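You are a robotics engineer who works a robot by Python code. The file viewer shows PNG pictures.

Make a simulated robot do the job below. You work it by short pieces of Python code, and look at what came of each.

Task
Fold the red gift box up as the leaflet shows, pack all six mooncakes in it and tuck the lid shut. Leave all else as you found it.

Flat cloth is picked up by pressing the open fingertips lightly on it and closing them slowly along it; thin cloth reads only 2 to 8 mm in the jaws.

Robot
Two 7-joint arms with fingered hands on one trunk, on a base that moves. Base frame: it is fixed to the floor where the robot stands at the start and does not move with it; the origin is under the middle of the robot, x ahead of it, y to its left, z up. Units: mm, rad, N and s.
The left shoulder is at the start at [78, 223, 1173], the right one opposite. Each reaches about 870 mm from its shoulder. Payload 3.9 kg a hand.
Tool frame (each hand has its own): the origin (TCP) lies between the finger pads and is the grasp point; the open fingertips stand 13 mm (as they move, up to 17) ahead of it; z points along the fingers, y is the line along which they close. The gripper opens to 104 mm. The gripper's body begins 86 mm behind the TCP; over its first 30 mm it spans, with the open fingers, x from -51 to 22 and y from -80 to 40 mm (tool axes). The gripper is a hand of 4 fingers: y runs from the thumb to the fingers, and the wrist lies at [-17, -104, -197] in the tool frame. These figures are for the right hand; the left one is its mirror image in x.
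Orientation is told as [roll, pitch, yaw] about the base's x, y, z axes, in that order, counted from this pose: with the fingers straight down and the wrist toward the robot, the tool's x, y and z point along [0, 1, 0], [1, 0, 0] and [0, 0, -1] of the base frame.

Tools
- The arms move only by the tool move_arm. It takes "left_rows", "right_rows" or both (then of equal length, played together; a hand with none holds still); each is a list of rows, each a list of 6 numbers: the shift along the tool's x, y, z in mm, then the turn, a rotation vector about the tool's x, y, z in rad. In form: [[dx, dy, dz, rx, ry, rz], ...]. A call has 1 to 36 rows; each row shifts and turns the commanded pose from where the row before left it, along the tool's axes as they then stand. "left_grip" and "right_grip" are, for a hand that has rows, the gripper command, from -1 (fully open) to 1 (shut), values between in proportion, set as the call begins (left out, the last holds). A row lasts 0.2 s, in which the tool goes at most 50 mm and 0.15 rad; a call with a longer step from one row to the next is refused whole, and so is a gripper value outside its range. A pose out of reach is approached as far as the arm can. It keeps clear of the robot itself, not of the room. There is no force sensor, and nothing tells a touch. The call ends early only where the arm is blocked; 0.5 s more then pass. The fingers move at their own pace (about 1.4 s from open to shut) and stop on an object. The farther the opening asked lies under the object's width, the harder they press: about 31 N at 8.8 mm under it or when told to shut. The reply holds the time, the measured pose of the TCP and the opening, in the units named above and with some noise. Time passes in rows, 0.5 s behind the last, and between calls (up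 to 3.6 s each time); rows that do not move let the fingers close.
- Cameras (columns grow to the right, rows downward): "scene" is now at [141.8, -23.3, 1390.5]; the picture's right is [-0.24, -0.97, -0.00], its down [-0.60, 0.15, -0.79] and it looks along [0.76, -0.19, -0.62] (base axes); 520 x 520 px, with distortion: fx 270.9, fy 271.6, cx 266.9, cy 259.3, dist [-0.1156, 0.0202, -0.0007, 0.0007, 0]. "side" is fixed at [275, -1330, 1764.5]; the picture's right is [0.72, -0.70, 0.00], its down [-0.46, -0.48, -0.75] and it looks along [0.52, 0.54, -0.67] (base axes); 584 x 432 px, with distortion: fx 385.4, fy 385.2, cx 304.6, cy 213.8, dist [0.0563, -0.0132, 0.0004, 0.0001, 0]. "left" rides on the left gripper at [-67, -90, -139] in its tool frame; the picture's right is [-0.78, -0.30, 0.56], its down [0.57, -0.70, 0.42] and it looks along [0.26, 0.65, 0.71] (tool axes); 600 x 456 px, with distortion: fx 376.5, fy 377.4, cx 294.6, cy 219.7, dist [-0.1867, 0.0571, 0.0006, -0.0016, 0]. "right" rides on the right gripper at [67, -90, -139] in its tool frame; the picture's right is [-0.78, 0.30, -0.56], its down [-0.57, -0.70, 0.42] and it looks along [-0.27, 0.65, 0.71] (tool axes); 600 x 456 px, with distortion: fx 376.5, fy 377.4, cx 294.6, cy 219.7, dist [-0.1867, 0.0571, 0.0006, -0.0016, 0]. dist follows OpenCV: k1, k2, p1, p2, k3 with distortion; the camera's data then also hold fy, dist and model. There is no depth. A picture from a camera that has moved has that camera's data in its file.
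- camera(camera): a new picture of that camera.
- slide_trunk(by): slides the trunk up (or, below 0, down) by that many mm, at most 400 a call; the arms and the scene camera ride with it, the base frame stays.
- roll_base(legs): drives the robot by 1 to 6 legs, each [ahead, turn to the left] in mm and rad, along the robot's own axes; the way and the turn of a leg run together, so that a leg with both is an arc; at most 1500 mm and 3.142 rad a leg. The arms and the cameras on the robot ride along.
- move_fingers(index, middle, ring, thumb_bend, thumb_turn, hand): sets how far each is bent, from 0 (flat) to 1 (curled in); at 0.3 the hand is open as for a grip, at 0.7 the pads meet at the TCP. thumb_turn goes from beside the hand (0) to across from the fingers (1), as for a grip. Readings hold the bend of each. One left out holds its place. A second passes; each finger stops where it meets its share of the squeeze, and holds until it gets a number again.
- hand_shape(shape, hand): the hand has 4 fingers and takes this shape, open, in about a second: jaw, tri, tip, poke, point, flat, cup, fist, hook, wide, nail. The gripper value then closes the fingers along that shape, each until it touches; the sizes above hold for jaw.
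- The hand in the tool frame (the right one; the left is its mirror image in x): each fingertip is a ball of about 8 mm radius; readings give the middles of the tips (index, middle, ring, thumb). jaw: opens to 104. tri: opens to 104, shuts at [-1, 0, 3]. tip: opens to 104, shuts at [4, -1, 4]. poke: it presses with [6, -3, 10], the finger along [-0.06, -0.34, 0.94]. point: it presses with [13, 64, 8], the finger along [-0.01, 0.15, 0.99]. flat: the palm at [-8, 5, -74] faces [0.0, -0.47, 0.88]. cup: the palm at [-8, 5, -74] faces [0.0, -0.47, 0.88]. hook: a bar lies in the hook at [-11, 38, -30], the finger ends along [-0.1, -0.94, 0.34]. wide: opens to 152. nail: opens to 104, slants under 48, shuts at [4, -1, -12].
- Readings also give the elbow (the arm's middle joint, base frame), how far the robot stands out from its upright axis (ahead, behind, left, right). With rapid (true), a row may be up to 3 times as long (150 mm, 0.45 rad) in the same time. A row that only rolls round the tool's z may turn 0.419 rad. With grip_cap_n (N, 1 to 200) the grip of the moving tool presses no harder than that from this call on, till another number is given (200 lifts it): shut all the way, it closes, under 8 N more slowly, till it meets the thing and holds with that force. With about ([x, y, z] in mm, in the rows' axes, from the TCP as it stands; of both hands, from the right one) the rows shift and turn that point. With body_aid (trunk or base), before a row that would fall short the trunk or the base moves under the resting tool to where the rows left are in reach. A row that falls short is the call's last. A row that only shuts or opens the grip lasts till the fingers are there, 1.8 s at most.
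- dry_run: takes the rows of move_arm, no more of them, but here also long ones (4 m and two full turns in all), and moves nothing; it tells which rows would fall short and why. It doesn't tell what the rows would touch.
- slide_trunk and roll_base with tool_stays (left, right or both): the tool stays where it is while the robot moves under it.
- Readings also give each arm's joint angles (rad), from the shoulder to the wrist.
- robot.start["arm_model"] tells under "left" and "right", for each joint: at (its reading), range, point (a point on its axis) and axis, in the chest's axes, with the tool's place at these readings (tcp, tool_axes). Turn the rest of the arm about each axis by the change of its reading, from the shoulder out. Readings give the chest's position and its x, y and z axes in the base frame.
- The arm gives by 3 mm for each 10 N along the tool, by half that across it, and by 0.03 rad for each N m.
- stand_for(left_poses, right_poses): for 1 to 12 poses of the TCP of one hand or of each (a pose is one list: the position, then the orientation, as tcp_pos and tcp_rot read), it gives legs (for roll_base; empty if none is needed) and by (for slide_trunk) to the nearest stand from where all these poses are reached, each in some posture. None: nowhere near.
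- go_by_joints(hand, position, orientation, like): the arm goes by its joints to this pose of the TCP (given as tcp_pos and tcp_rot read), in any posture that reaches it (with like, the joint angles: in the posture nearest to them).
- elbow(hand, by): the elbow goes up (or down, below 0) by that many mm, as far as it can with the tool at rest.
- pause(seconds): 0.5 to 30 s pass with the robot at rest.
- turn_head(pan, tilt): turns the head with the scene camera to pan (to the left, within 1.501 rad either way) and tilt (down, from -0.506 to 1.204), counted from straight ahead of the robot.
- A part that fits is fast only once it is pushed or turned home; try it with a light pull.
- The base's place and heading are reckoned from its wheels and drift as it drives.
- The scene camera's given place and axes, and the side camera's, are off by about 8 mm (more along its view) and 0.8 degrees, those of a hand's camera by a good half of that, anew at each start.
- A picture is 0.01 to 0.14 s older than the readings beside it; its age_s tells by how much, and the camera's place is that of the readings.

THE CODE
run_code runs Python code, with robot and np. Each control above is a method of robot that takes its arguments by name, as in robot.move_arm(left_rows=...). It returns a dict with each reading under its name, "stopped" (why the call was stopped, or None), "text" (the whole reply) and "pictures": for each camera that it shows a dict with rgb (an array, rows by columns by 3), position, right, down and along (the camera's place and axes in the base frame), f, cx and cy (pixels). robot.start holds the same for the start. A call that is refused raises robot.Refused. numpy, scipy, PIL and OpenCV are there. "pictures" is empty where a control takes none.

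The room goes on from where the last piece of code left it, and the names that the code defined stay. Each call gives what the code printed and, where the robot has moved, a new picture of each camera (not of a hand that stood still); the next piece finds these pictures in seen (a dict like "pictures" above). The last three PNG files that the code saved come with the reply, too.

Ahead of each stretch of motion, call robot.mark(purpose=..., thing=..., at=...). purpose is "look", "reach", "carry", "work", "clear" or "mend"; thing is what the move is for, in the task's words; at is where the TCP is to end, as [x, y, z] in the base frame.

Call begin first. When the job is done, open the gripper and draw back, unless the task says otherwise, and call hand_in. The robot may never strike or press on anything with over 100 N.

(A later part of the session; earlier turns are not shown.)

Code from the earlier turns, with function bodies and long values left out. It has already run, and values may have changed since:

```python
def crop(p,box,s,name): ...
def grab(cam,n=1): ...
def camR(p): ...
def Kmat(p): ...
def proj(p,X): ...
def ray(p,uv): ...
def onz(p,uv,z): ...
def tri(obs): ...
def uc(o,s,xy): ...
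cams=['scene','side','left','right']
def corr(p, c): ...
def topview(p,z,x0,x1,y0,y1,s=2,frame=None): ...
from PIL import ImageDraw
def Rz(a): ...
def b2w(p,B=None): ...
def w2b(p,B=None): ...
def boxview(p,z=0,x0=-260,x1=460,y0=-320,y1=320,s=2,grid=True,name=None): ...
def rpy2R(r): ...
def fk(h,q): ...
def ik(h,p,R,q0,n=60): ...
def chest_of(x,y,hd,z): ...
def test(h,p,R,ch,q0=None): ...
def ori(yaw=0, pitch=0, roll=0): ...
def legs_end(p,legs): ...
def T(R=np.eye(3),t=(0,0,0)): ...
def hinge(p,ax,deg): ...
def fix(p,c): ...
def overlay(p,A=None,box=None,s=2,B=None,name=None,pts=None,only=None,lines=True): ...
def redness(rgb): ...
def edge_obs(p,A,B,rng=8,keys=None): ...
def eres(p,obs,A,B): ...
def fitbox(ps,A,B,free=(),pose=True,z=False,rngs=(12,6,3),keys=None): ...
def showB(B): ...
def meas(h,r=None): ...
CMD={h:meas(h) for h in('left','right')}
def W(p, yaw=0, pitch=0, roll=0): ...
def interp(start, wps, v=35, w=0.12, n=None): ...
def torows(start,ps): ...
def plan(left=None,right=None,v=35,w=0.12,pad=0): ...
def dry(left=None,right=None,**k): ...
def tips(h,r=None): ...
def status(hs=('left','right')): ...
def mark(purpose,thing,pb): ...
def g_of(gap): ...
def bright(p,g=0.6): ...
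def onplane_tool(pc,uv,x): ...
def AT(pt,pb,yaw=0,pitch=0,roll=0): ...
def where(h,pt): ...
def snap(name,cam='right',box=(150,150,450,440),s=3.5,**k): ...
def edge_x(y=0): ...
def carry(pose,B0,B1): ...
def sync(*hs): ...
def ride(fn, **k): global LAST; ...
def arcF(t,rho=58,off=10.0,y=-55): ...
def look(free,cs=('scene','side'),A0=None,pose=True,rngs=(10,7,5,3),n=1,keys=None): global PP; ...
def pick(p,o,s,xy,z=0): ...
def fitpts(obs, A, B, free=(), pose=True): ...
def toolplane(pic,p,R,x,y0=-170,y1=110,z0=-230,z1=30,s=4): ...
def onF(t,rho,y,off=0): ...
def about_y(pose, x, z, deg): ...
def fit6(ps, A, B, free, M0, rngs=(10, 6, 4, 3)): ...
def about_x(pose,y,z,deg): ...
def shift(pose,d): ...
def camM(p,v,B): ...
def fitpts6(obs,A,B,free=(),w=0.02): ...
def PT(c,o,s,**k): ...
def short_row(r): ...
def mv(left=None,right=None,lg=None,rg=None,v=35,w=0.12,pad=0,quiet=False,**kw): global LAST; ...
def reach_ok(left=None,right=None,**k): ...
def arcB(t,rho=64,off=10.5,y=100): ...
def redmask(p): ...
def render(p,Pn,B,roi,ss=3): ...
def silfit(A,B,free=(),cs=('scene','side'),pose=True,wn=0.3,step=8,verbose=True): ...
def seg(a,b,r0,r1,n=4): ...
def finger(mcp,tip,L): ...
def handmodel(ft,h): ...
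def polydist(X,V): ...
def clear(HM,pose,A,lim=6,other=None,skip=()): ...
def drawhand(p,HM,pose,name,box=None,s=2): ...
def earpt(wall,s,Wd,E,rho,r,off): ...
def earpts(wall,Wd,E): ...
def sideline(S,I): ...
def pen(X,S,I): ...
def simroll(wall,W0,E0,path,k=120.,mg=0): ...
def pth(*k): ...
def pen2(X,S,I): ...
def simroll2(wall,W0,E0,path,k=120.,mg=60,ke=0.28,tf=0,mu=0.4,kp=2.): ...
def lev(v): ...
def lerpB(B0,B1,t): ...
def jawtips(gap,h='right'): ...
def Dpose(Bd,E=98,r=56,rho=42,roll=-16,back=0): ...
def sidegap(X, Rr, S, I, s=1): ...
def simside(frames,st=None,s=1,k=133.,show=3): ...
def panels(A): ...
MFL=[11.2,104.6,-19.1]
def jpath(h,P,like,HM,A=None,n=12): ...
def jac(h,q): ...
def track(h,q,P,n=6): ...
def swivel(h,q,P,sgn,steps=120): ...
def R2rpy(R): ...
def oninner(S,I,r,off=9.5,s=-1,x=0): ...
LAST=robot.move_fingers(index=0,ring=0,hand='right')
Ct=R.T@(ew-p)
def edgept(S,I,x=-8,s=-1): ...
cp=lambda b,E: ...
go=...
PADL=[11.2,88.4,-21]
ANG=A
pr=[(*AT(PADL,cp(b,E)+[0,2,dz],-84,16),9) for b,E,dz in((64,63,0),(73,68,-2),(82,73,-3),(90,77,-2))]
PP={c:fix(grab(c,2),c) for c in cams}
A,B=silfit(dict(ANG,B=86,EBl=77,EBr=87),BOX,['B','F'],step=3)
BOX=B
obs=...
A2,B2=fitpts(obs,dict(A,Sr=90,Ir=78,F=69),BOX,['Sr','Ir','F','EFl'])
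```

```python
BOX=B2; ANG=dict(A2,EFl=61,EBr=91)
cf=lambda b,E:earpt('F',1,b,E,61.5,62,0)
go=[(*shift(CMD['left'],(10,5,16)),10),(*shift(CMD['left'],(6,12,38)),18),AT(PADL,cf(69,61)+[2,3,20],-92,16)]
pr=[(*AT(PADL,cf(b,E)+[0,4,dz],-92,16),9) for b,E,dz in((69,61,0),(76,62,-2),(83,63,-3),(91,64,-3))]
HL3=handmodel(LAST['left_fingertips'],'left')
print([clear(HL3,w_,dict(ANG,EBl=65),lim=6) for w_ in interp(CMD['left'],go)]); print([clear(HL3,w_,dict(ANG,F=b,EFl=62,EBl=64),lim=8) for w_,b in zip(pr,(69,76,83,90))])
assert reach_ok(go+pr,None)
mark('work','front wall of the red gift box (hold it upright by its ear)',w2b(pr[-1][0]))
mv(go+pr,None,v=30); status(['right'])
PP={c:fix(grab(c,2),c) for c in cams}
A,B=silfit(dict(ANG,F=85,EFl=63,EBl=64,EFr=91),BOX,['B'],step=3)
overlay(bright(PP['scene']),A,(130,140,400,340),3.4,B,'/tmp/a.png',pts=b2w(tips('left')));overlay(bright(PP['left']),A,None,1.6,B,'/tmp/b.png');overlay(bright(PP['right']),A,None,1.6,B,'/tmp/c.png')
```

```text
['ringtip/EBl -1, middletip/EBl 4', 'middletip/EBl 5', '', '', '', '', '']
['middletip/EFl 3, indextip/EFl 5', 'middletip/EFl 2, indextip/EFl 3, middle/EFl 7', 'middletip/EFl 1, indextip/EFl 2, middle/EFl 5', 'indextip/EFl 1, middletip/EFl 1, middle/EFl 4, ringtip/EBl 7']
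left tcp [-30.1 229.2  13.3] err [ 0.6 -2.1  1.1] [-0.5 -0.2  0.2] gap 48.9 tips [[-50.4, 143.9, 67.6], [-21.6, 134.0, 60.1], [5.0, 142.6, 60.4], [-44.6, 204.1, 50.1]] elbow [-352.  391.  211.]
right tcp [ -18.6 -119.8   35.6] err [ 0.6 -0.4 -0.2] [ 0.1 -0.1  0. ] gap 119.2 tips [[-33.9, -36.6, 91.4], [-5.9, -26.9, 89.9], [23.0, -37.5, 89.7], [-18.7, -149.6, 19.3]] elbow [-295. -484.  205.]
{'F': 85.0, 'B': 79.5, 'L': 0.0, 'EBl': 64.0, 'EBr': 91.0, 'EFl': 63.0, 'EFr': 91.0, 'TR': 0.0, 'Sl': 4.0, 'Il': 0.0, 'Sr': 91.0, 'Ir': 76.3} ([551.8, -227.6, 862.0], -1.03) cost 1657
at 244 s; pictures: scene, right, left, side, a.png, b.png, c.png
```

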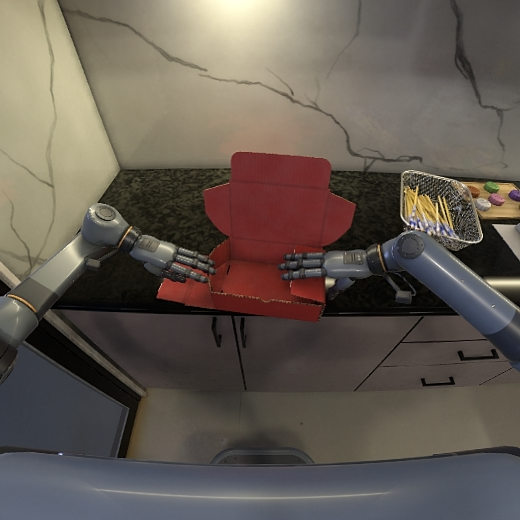

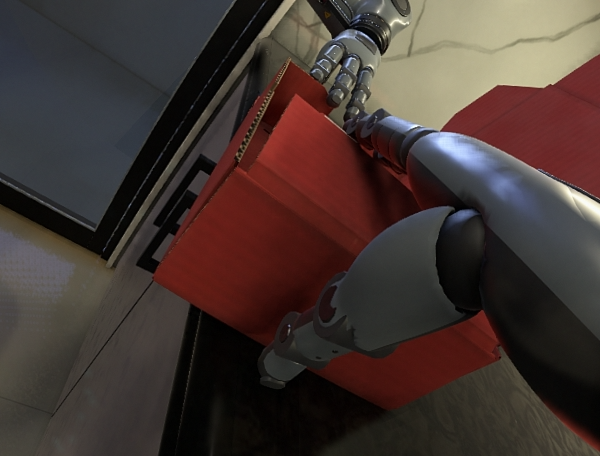

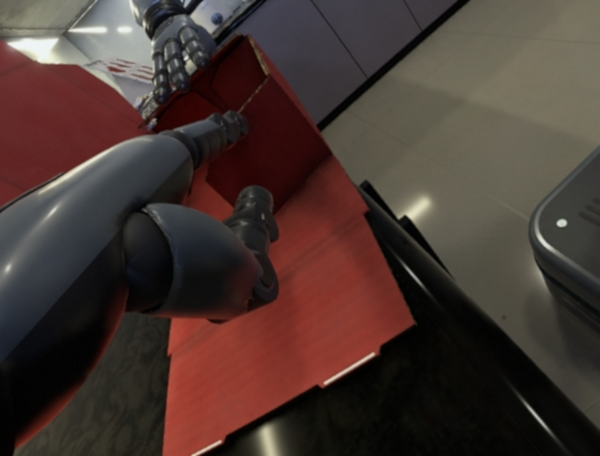

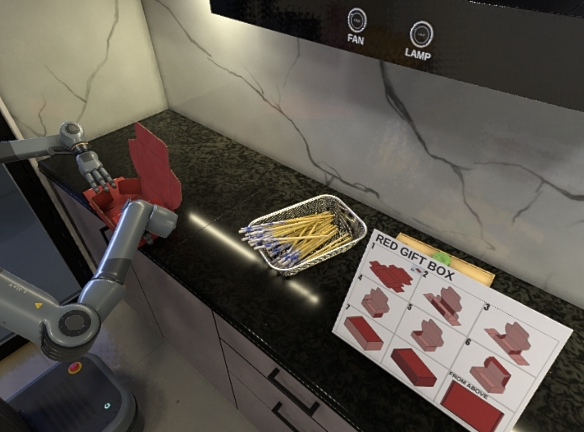

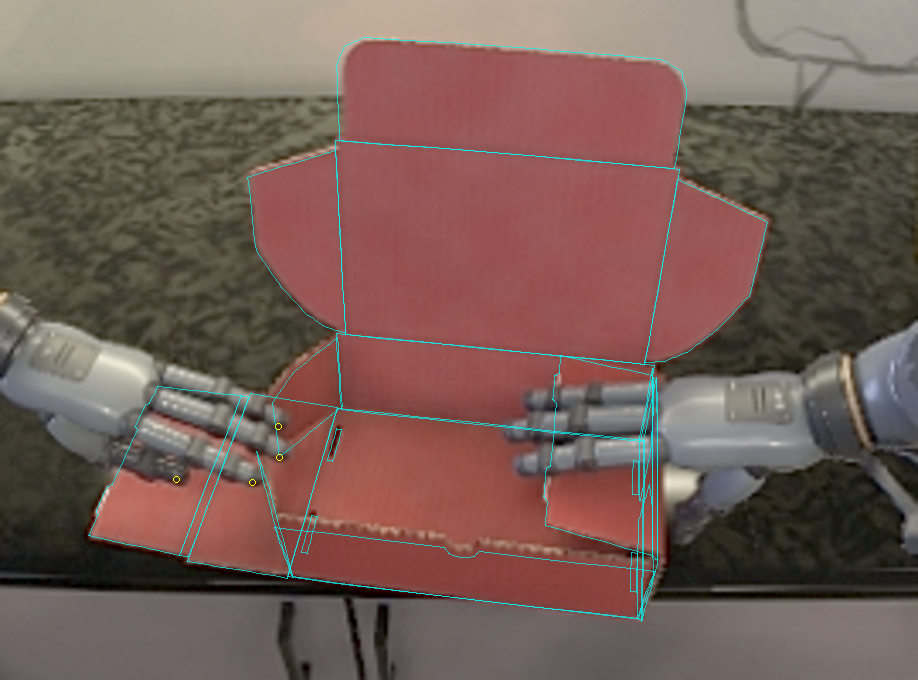

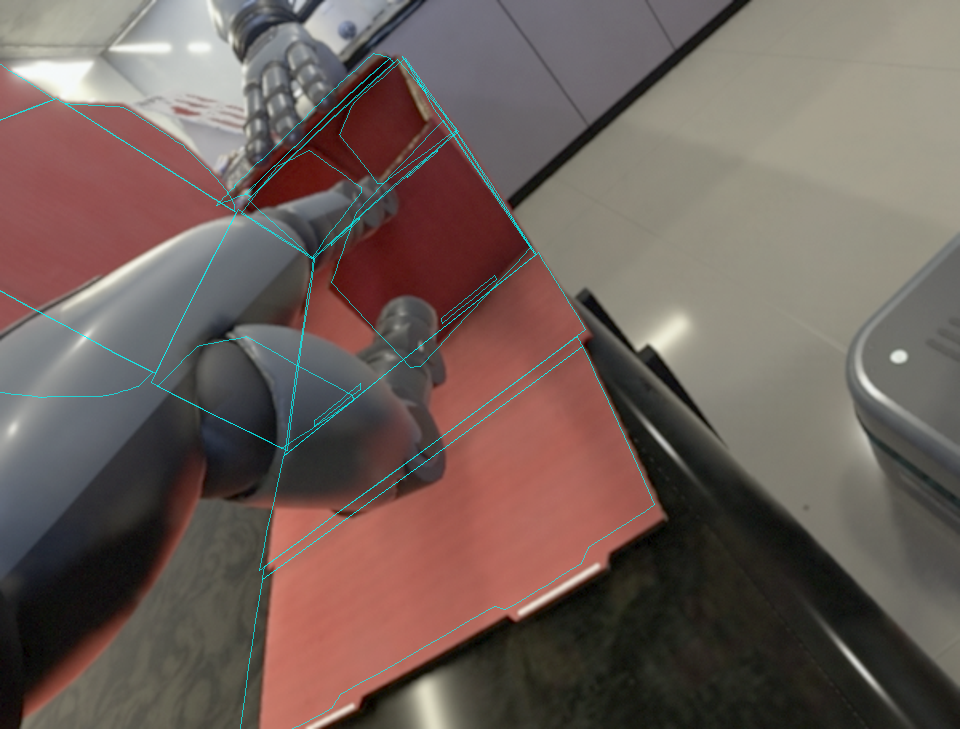

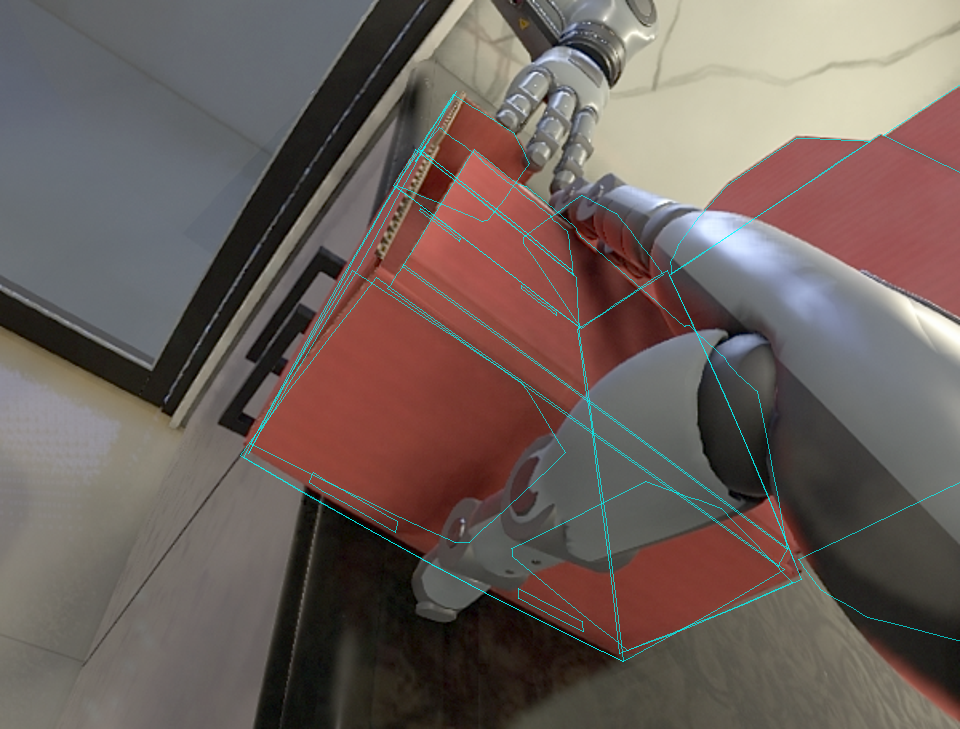

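```python
BOX=B; ANG=A
print(BOX); print(ANG)
import inspect
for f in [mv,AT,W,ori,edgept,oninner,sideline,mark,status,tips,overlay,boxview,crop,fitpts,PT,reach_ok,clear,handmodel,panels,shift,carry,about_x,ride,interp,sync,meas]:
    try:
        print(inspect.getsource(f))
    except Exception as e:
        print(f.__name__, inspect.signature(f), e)
PP={c:fix(grab(c,1),c) for c in cams}
from PIL import Image
for c in ['scene','left','right']:
    im=Image.fromarray(PP[c]['rgb'].astype(np.uint8)); im=im.resize((im.width*2,im.height*2),Image.LANCZOS); im.save(f'/tmp/{c}.png')
```

```text
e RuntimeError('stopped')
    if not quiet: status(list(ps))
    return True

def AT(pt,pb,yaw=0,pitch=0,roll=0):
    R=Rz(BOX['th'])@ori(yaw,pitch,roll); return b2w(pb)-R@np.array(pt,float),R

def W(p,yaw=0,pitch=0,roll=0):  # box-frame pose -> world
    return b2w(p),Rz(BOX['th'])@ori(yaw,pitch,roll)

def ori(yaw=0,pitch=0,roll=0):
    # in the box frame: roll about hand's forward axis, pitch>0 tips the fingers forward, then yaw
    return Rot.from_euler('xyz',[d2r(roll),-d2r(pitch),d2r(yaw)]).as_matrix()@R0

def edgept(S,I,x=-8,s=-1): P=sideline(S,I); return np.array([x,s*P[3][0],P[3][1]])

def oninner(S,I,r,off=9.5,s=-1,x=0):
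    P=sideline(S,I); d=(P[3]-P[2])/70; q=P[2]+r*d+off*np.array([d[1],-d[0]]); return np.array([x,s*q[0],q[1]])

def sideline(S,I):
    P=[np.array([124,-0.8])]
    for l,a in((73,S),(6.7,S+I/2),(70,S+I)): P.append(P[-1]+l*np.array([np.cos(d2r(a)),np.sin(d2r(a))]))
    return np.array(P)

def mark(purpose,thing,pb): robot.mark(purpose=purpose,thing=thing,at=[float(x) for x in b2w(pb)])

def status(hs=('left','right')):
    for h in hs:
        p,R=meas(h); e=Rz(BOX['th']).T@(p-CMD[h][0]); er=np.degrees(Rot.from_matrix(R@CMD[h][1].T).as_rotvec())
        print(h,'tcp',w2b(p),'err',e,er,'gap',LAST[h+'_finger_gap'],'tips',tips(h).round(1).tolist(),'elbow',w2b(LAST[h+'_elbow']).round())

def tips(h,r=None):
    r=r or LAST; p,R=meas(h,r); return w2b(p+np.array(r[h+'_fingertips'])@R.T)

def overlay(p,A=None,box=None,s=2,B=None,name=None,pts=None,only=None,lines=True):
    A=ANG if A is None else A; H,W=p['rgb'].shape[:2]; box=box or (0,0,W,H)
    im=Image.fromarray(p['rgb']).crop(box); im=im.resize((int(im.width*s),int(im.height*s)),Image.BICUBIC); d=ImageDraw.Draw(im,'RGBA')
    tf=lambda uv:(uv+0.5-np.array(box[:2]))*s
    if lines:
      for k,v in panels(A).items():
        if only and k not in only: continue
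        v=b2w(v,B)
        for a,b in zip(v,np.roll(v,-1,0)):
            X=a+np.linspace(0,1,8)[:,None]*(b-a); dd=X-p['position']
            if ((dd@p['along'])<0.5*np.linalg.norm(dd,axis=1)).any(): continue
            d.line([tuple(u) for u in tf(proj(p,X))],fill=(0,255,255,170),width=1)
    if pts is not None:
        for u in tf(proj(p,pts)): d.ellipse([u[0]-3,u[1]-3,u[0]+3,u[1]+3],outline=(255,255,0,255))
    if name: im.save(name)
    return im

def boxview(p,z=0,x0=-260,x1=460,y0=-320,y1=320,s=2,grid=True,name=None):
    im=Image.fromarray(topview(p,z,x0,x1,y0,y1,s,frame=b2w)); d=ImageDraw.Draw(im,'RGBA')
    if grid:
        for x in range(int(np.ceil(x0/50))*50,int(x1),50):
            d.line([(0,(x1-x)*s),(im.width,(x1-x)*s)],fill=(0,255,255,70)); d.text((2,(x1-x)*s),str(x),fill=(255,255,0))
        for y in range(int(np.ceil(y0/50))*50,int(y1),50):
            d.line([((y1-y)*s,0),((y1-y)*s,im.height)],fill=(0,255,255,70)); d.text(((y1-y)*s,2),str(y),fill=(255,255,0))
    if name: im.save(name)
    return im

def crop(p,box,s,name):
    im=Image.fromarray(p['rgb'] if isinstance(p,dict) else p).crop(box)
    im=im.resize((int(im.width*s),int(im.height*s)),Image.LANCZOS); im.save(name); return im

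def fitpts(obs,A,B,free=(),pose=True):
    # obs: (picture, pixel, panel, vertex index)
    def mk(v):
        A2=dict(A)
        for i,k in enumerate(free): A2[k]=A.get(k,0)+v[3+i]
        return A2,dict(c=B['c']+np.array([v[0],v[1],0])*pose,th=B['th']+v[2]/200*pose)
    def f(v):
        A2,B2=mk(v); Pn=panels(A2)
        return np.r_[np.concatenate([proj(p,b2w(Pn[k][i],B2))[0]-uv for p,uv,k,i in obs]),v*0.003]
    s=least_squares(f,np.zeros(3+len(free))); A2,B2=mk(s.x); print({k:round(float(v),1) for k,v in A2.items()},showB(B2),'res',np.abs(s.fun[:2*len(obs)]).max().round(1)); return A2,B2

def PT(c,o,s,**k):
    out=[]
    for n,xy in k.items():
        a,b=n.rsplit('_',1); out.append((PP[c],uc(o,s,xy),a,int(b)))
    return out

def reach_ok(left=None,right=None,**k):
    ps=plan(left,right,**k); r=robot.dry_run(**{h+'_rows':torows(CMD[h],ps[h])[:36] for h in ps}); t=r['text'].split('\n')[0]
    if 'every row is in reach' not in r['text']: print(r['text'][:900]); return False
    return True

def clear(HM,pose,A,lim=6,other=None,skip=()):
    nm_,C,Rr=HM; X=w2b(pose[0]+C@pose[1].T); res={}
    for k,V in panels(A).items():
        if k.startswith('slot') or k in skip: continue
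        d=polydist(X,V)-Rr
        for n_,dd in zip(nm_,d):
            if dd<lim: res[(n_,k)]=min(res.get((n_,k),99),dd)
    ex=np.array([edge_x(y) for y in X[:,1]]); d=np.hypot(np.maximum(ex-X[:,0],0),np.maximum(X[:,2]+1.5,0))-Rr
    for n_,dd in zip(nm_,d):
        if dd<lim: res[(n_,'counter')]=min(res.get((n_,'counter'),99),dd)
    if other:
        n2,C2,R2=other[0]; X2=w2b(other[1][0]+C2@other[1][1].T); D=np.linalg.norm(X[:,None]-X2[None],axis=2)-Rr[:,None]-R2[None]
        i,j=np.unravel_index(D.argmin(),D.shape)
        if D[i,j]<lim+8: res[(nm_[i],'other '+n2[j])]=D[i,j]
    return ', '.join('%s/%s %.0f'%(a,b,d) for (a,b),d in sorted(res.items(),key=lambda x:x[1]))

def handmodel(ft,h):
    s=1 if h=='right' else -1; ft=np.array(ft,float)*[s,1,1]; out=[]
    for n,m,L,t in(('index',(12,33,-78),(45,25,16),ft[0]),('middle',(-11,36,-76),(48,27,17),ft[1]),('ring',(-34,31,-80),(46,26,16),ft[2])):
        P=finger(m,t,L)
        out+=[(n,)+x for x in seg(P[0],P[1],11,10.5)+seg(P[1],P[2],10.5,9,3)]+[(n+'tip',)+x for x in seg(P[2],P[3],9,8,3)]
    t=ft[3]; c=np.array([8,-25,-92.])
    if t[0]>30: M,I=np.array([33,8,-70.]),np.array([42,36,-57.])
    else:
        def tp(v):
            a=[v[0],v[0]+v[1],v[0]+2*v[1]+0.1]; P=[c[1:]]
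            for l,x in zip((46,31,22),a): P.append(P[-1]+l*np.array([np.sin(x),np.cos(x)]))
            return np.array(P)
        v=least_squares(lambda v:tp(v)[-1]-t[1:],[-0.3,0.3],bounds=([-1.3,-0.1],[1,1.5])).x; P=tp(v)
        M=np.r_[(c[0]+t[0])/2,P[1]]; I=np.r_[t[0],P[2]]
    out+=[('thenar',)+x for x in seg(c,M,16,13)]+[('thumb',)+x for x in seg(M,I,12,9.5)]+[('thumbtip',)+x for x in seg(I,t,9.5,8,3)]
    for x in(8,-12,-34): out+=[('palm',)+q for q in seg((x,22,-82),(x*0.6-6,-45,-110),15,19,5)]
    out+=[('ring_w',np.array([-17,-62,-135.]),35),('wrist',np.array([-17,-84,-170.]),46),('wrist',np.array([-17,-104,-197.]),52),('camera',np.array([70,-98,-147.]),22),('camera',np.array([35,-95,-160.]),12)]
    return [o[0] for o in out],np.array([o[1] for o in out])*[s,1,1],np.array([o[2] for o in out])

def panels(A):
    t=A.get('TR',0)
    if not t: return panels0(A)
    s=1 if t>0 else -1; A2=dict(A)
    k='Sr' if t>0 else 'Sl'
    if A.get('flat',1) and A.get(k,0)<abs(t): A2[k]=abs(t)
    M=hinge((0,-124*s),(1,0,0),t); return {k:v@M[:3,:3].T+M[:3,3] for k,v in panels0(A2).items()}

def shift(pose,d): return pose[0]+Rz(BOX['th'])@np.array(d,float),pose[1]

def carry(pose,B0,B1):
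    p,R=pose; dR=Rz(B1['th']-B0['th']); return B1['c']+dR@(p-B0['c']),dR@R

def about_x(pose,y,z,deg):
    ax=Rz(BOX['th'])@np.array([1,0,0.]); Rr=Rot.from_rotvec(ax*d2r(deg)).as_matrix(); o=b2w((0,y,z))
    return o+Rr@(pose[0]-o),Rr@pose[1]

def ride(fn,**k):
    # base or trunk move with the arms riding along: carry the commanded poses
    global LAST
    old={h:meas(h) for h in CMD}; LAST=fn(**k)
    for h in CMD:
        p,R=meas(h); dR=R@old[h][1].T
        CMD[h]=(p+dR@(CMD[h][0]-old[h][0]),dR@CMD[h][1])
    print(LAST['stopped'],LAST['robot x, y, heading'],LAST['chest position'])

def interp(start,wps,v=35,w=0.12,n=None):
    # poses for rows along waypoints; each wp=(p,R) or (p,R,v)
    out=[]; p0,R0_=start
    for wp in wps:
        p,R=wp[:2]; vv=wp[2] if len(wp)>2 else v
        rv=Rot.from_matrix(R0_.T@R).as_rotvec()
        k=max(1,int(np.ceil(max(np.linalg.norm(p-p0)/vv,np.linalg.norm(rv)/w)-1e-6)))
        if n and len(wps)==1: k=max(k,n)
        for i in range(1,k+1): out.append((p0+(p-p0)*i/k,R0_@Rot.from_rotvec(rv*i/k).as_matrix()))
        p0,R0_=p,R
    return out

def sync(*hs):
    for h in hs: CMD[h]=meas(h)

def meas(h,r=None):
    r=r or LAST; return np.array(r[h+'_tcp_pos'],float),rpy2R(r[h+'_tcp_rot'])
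at 244 s; pictures: scene.png, left.png, right.png
```

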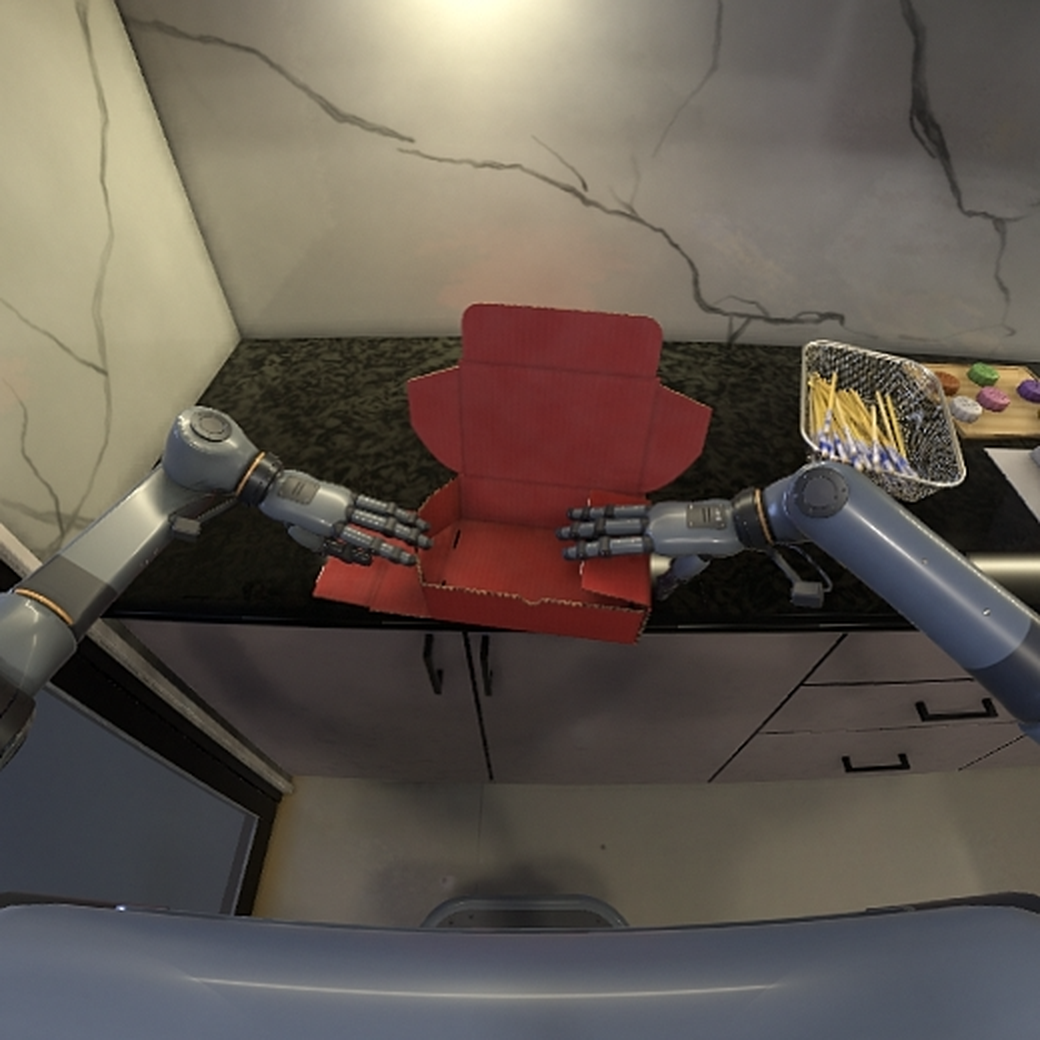

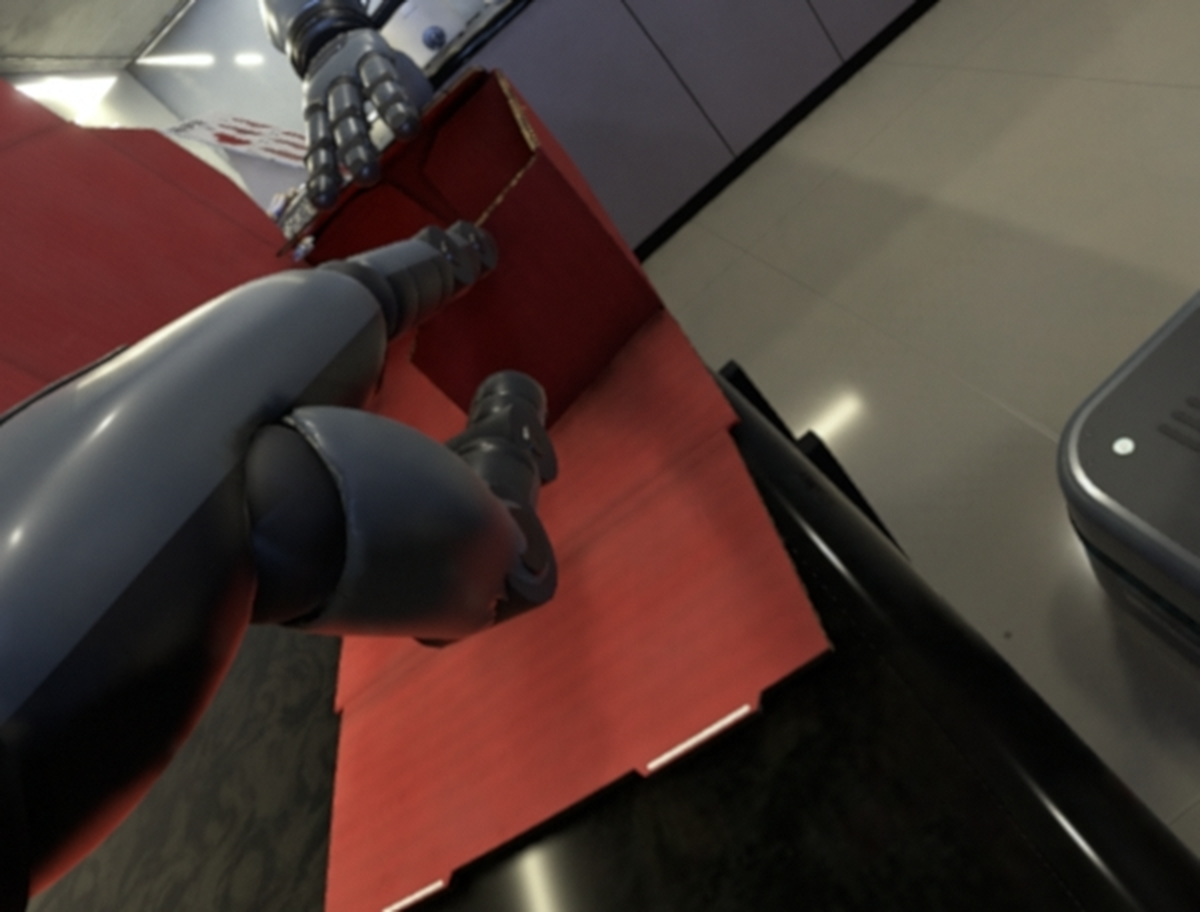

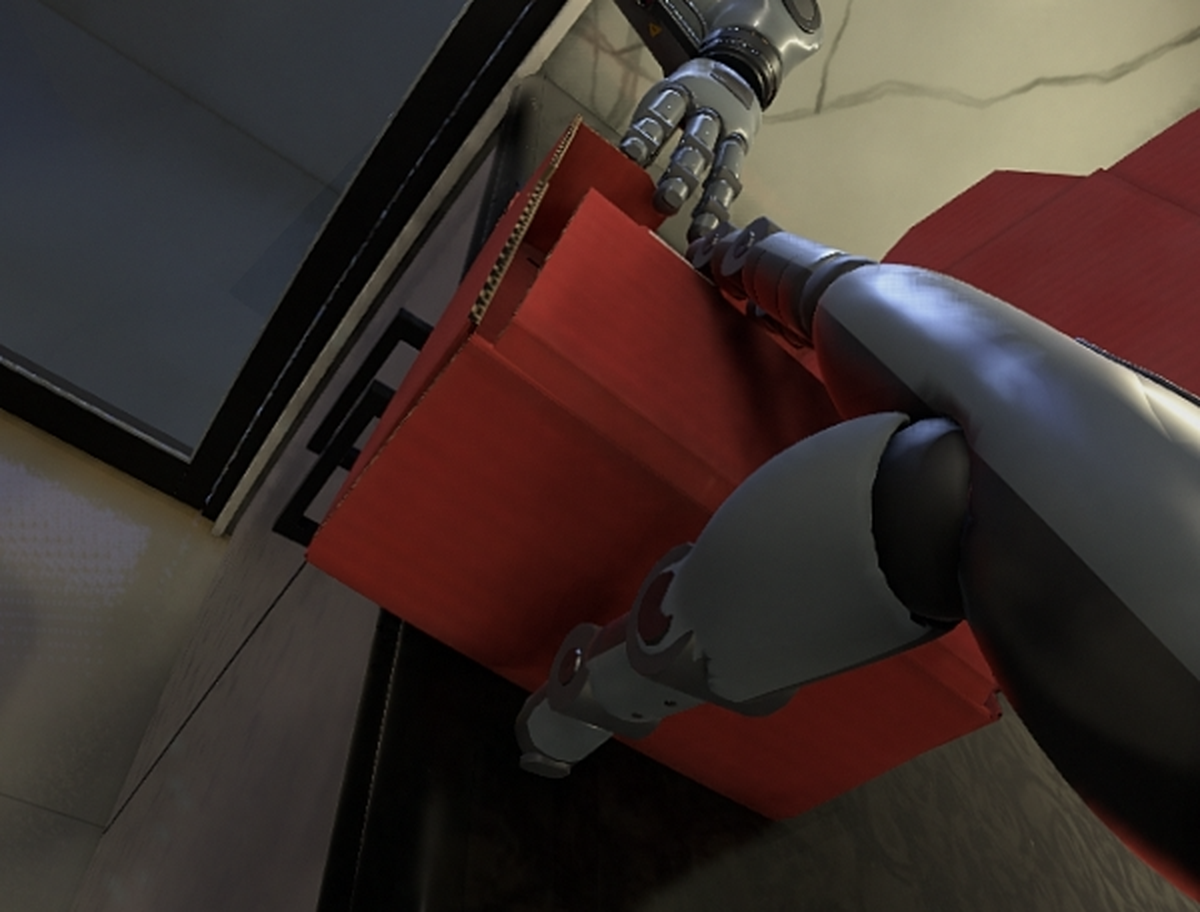

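```python
print(BOX); print(ANG)
status()
print(LAST['text'])
print(Ct)
```

```text
{'c': array([ 551.8, -227.6,  862. ]), 'th': np.float64(-0.0180608515679568)}
{'F': 85, 'B': np.float64(79.47020544183222), 'L': 0, 'EBl': 64, 'EBr': 91, 'EFl': 63, 'EFr': 91, 'TR': 0, 'Sl': np.float64(4.000803874430077), 'Il': 0, 'Sr': np.float64(90.98897561014752), 'Ir': np.float64(76.2761104883453)}
left tcp [-28.1 231.4  13.3] err [ 0.6 -2.1  1.1] [-0.5 -0.2  0.2] gap 48.9 tips [[-49.2, 146.3, 67.6], [-20.5, 136.1, 60.1], [6.2, 144.4, 60.4], [-42.9, 206.4, 50.1]] elbow [-349.  396.  211.]
right tcp [ -19.7 -117.7   35.6] err [ 0.6 -0.4 -0.2] [ 0.1 -0.1  0. ] gap 119.2 tips [[-34.3, -34.4, 91.4], [-6.2, -24.9, 89.9], [22.7, -35.7, 89.7], [-20.0, -147.5, 19.3]] elbow [-299. -479.  205.]
clock: 243.2
left_tcp_pos: [527.9, 4.3, 875.3]
left_tcp_rot: [0.005, -0.288, -1.631]
left_finger_gap: 48.9
left_shape: fingers
left_bend: [0.0, 0.01, 0.02, 0.99, 1.0]
left_fingertips: [[-17.4, 97.8, -27.7], [11.7, 104.3, -17.9], [38.0, 95.3, -20.7], [-13.6, 35.0, -28.1]]
left_joint angles: [0.543, 0.864, -0.581, 1.108, -1.162, 1.487, 1.368]
left_elbow: [210.0, 175.0, 1072.7]
right_tcp_pos: [530.0, -344.9, 897.6]
right_tcp_rot: [-0.002, -0.333, 1.52]
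right_finger_gap: 119.2
right_shape: fingers
right_bend: [0.0, 0.0, 0.0, 0.32, 1.0]
right_fingertips: [[17.3, 96.5, -25.7], [-10.5, 105.8, -20.8], [-39.7, 96.4, -23.8], [-0.6, -33.5, 5.7]]
right_joint angles: [0.265, 1.002, -0.435, 1.998, 1.751, -0.976, -0.923]
right_elbow: [243.8, -701.3, 1066.8]
left joints allow a turn about the tool's z of: [4.538, -1.222]
trunk travel left (down, up): [-674.0, 266.0]
robot x, y, heading: [30.8, -269.5, 0.12]
stands out: [612.0, 243.0, 494.0, 535.0]
chest position: [29.7, -269.4, 1220.5]
chest axes: [[0.993, 0.1183, 0.0002], [-0.1183, 0.993, -0.0001], [-0.0002, 0.0001, 1.0]]
head pan, tilt: [-0.002, 0.852]
[ -9.   75.9 -28.8]
at 244 s; pictures: none, as the robot has not moved
```

```python
overlay(PP['right'],s=2,name='/tmp/a.png');overlay(PP['left'],s=2,name='/tmp/b.png');overlay(PP['scene'],box=(140,130,400,340),s=4,name='/tmp/c.png')
```

```text
at 244 s; pictures: a.png, b.png, c.png
```

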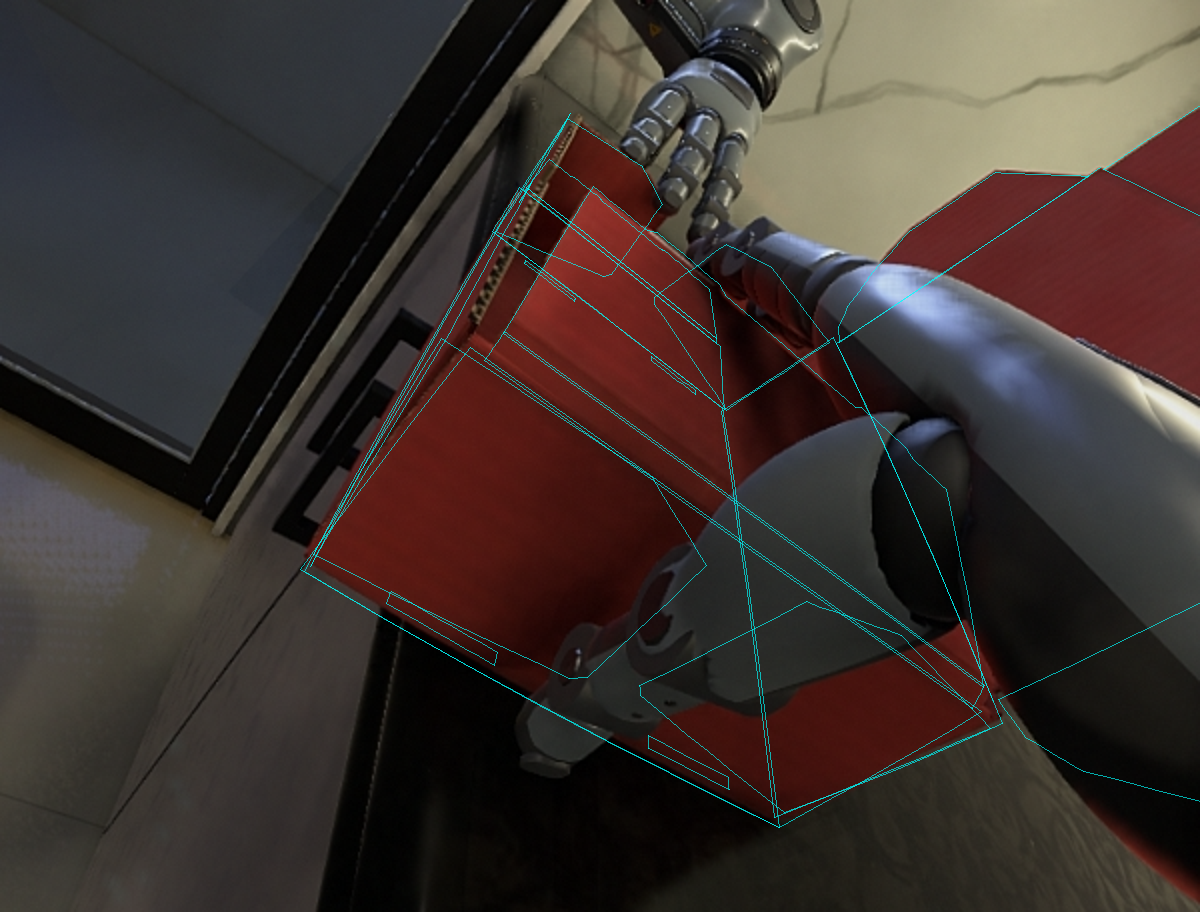

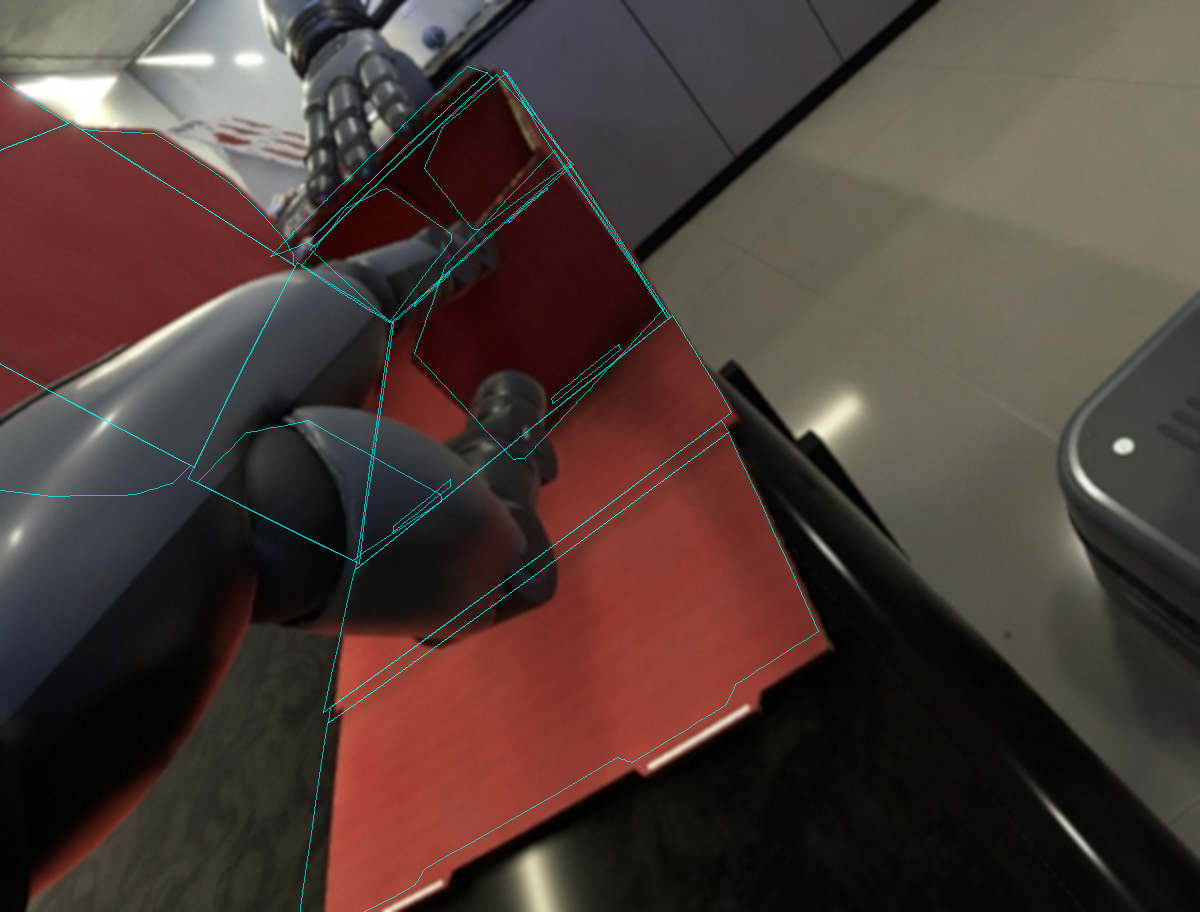

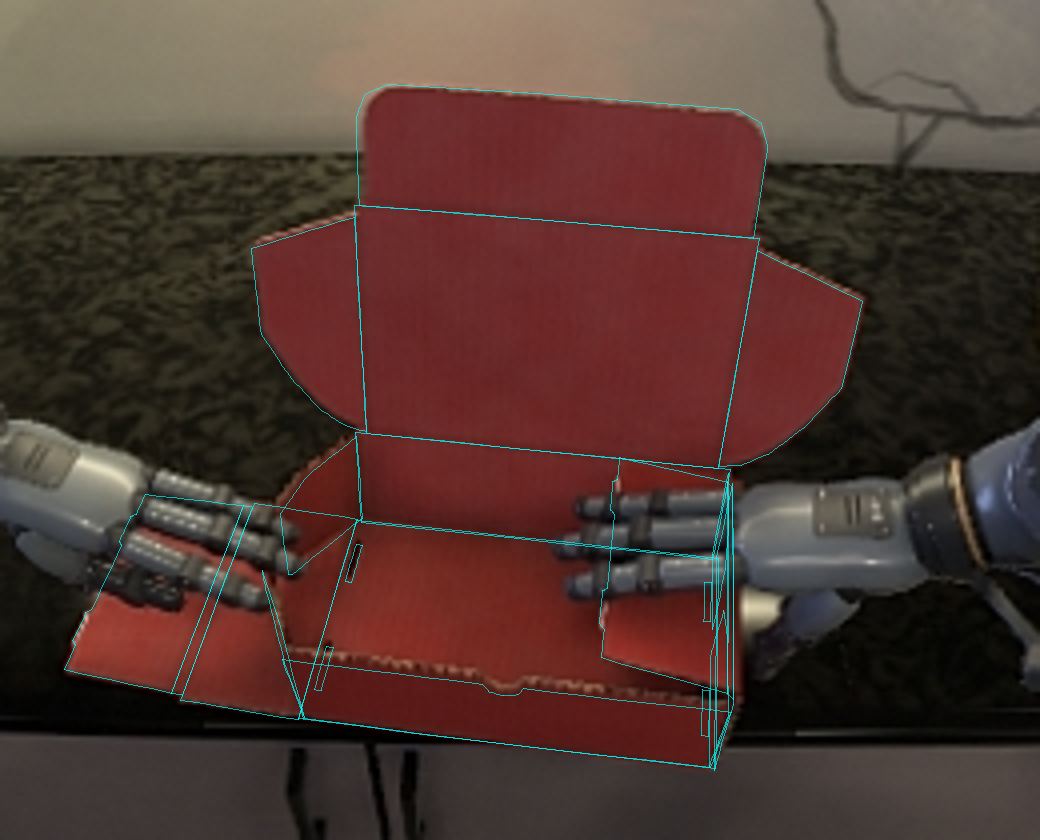

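```python
def section(items,A,name,y0=-260,y1=200,z0=-30,z1=200,s=3):
    im=Image.new('RGB',(int((y1-y0)*s),int((z1-z0)*s)),'white'); d=ImageDraw.Draw(im,'RGBA')
    T=lambda y,z:((y1-y)*s,(z1-z)*s)
    for y in range(-400,400,20): d.line([T(y,z0),T(y,z1)],fill=(0,0,0,30)); d.text(T(y,z0+6),str(y),fill='black')
    for z in range(-40,300,20): d.line([T(y0,z),T(y1,z)],fill=(0,0,0,30)); d.text(T(y1,z),str(z),fill='black')
    for k,v in panels(A).items():
        if k[0] in 'SRIEf': d.line([T(q[1],q[2]) for q in np.r_[v,v[:1]]],fill=(200,0,0),width=2)
    for HM,pose,col in items:
        X=w2b(pose[0]+HM[1]@pose[1].T)
        for q,r in zip(X,HM[2]):
            a=T(q[1]+r,q[2]+r); b=T(q[1]-r,q[2]-r); d.ellipse([a,b],outline=col)
    im.save(name)
HR=handmodel(LAST['right_fingertips'],'right'); HL=handmodel(LAST['left_fingertips'],'left')
c0=w2b(CMD['right'][0]+CMD['right'][1]@Ct); print(c0,edgept(91,76.5))
dl=c0-edgept(91,76.5)
R1=AT(Ct,edgept(90,100)+dl*[1,0,1],90,14)
A1=dict(ANG,F=89,B=86,Sr=90,Ir=100)
for y in(-10,0,15):
  for pit in(-7,-14,-20):
    Lf=AT(MFL,(-5,y,0),-88,pit); print(y,pit,clear(HL,Lf,A1,other=(HR,R1)))
Lf=AT(MFL,(-5,-10,0),-88,-10)
section([(HR,meas('right'),'blue'),(HR,R1,'green'),(HL,Lf,'purple')],A1,'/tmp/a.png')
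```

```text
[ -9.2 -55.3  87.8] [ -8.  -50.1  92.5]
-10 -7 middletip/floor -8, middletip/counter -8, ringtip/floor -7, ringtip/counter -4, indextip/floor 0, indextip/counter 3, middle/floor 4
-10 -14 middletip/floor -8, middletip/counter -8, ringtip/floor -5, ringtip/counter -3, indextip/floor 1, indextip/counter 3, middle/floor 5
-10 -20 middletip/floor -8, middletip/counter -8, ringtip/floor -5, ringtip/counter -2, indextip/floor 1, indextip/counter 4, middle/floor 6, middle/other middletip 11
0 -7 middletip/floor -8, middletip/counter -8, ringtip/floor -7, ringtip/counter -4, indextip/floor 0, indextip/counter 3, middle/floor 4
0 -14 middletip/floor -8, middletip/counter -8, ringtip/floor -5, ringtip/counter -3, indextip/floor 1, indextip/counter 3, middle/floor 5
0 -20 middletip/floor -8, middletip/counter -8, ringtip/floor -5, ringtip/counter -2, indextip/floor 1, indextip/counter 4, middle/floor 6
15 -7 middletip/floor -8, middletip/counter -8, ringtip/floor -7, ringtip/counter -4, thenar/EFl -2, indextip/floor 0, indextip/counter 3, thumb/EFl 4, middle/floor 4
15 -14 middletip/floor -8, middletip/counter -8, ringtip/floor -5, ringtip/counter -3, indextip/floor 1, indextip/counter 3, middle/floor 5
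15 -20 middletip/floor -8, middletip/counter -8, ringtip/floor -5, ringtip/counter -2, indextip/floor 1, indextip/counter 4, middle/floor 6
at 244 s; pictures: a.png
```

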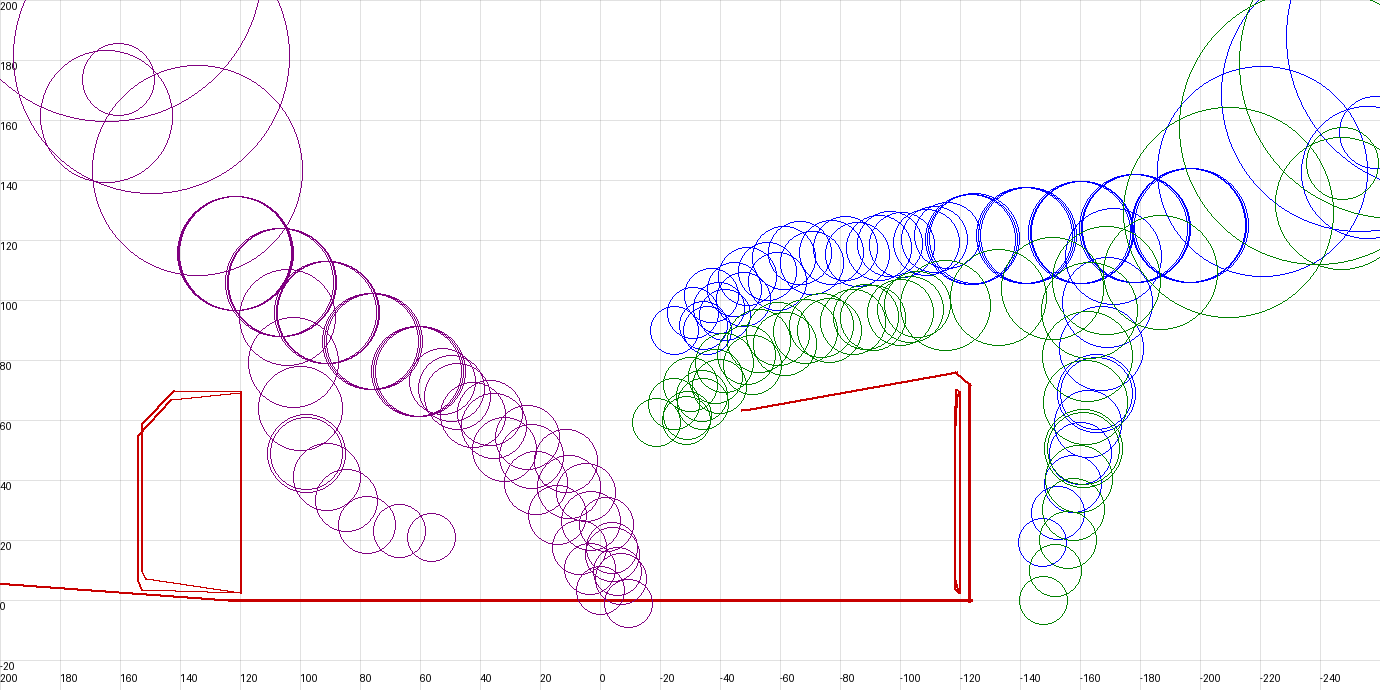

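```python
R1=AT(Ct,c0+np.array([0,2,-19]),90,13)
print(clear(HR,R1,dict(ANG,F=89,B=86,Sr=90,Ir=93),lim=8))
if reach_ok(right=[R1+(7,)]):
    mark('work','right inner wall of the gift box',w2b(R1[0]))
    mv(right=[R1+(7,)])
PP={c:fix(grab(c,1),c) for c in cams}
A1=dict(ANG,F=89,B=86,Sr=90,Ir=93)
overlay(PP['right'],A1,s=2,name='/tmp/a.png');overlay(PP['left'],A1,box=(80,0,400,260),s=3.5,name='/tmp/b.png');overlay(PP['scene'],A1,box=(140,130,400,340),s=4,name='/tmp/c.png')
```

```text
ring/Ir -0, ringtip/Ir -0, indextip/Ir 1, index/Ir 2, thumbtip/counter 4, middle/Ir 5, middletip/Ir 8
right tcp [ -17.5 -121.1   24. ] err [ 0.7 -0.3  0.4] [ 0.1 -0.1  0. ] gap 118.6 tips [[-33.3, -34.4, 69.5], [-7.1, -22.7, 68.2], [22.1, -32.5, 69.0], [-16.9, -152.4, 10.9]] elbow [-287. -478.  214.]
at 245 s; pictures: scene, right, left, side, a.png, b.png, c.png
```

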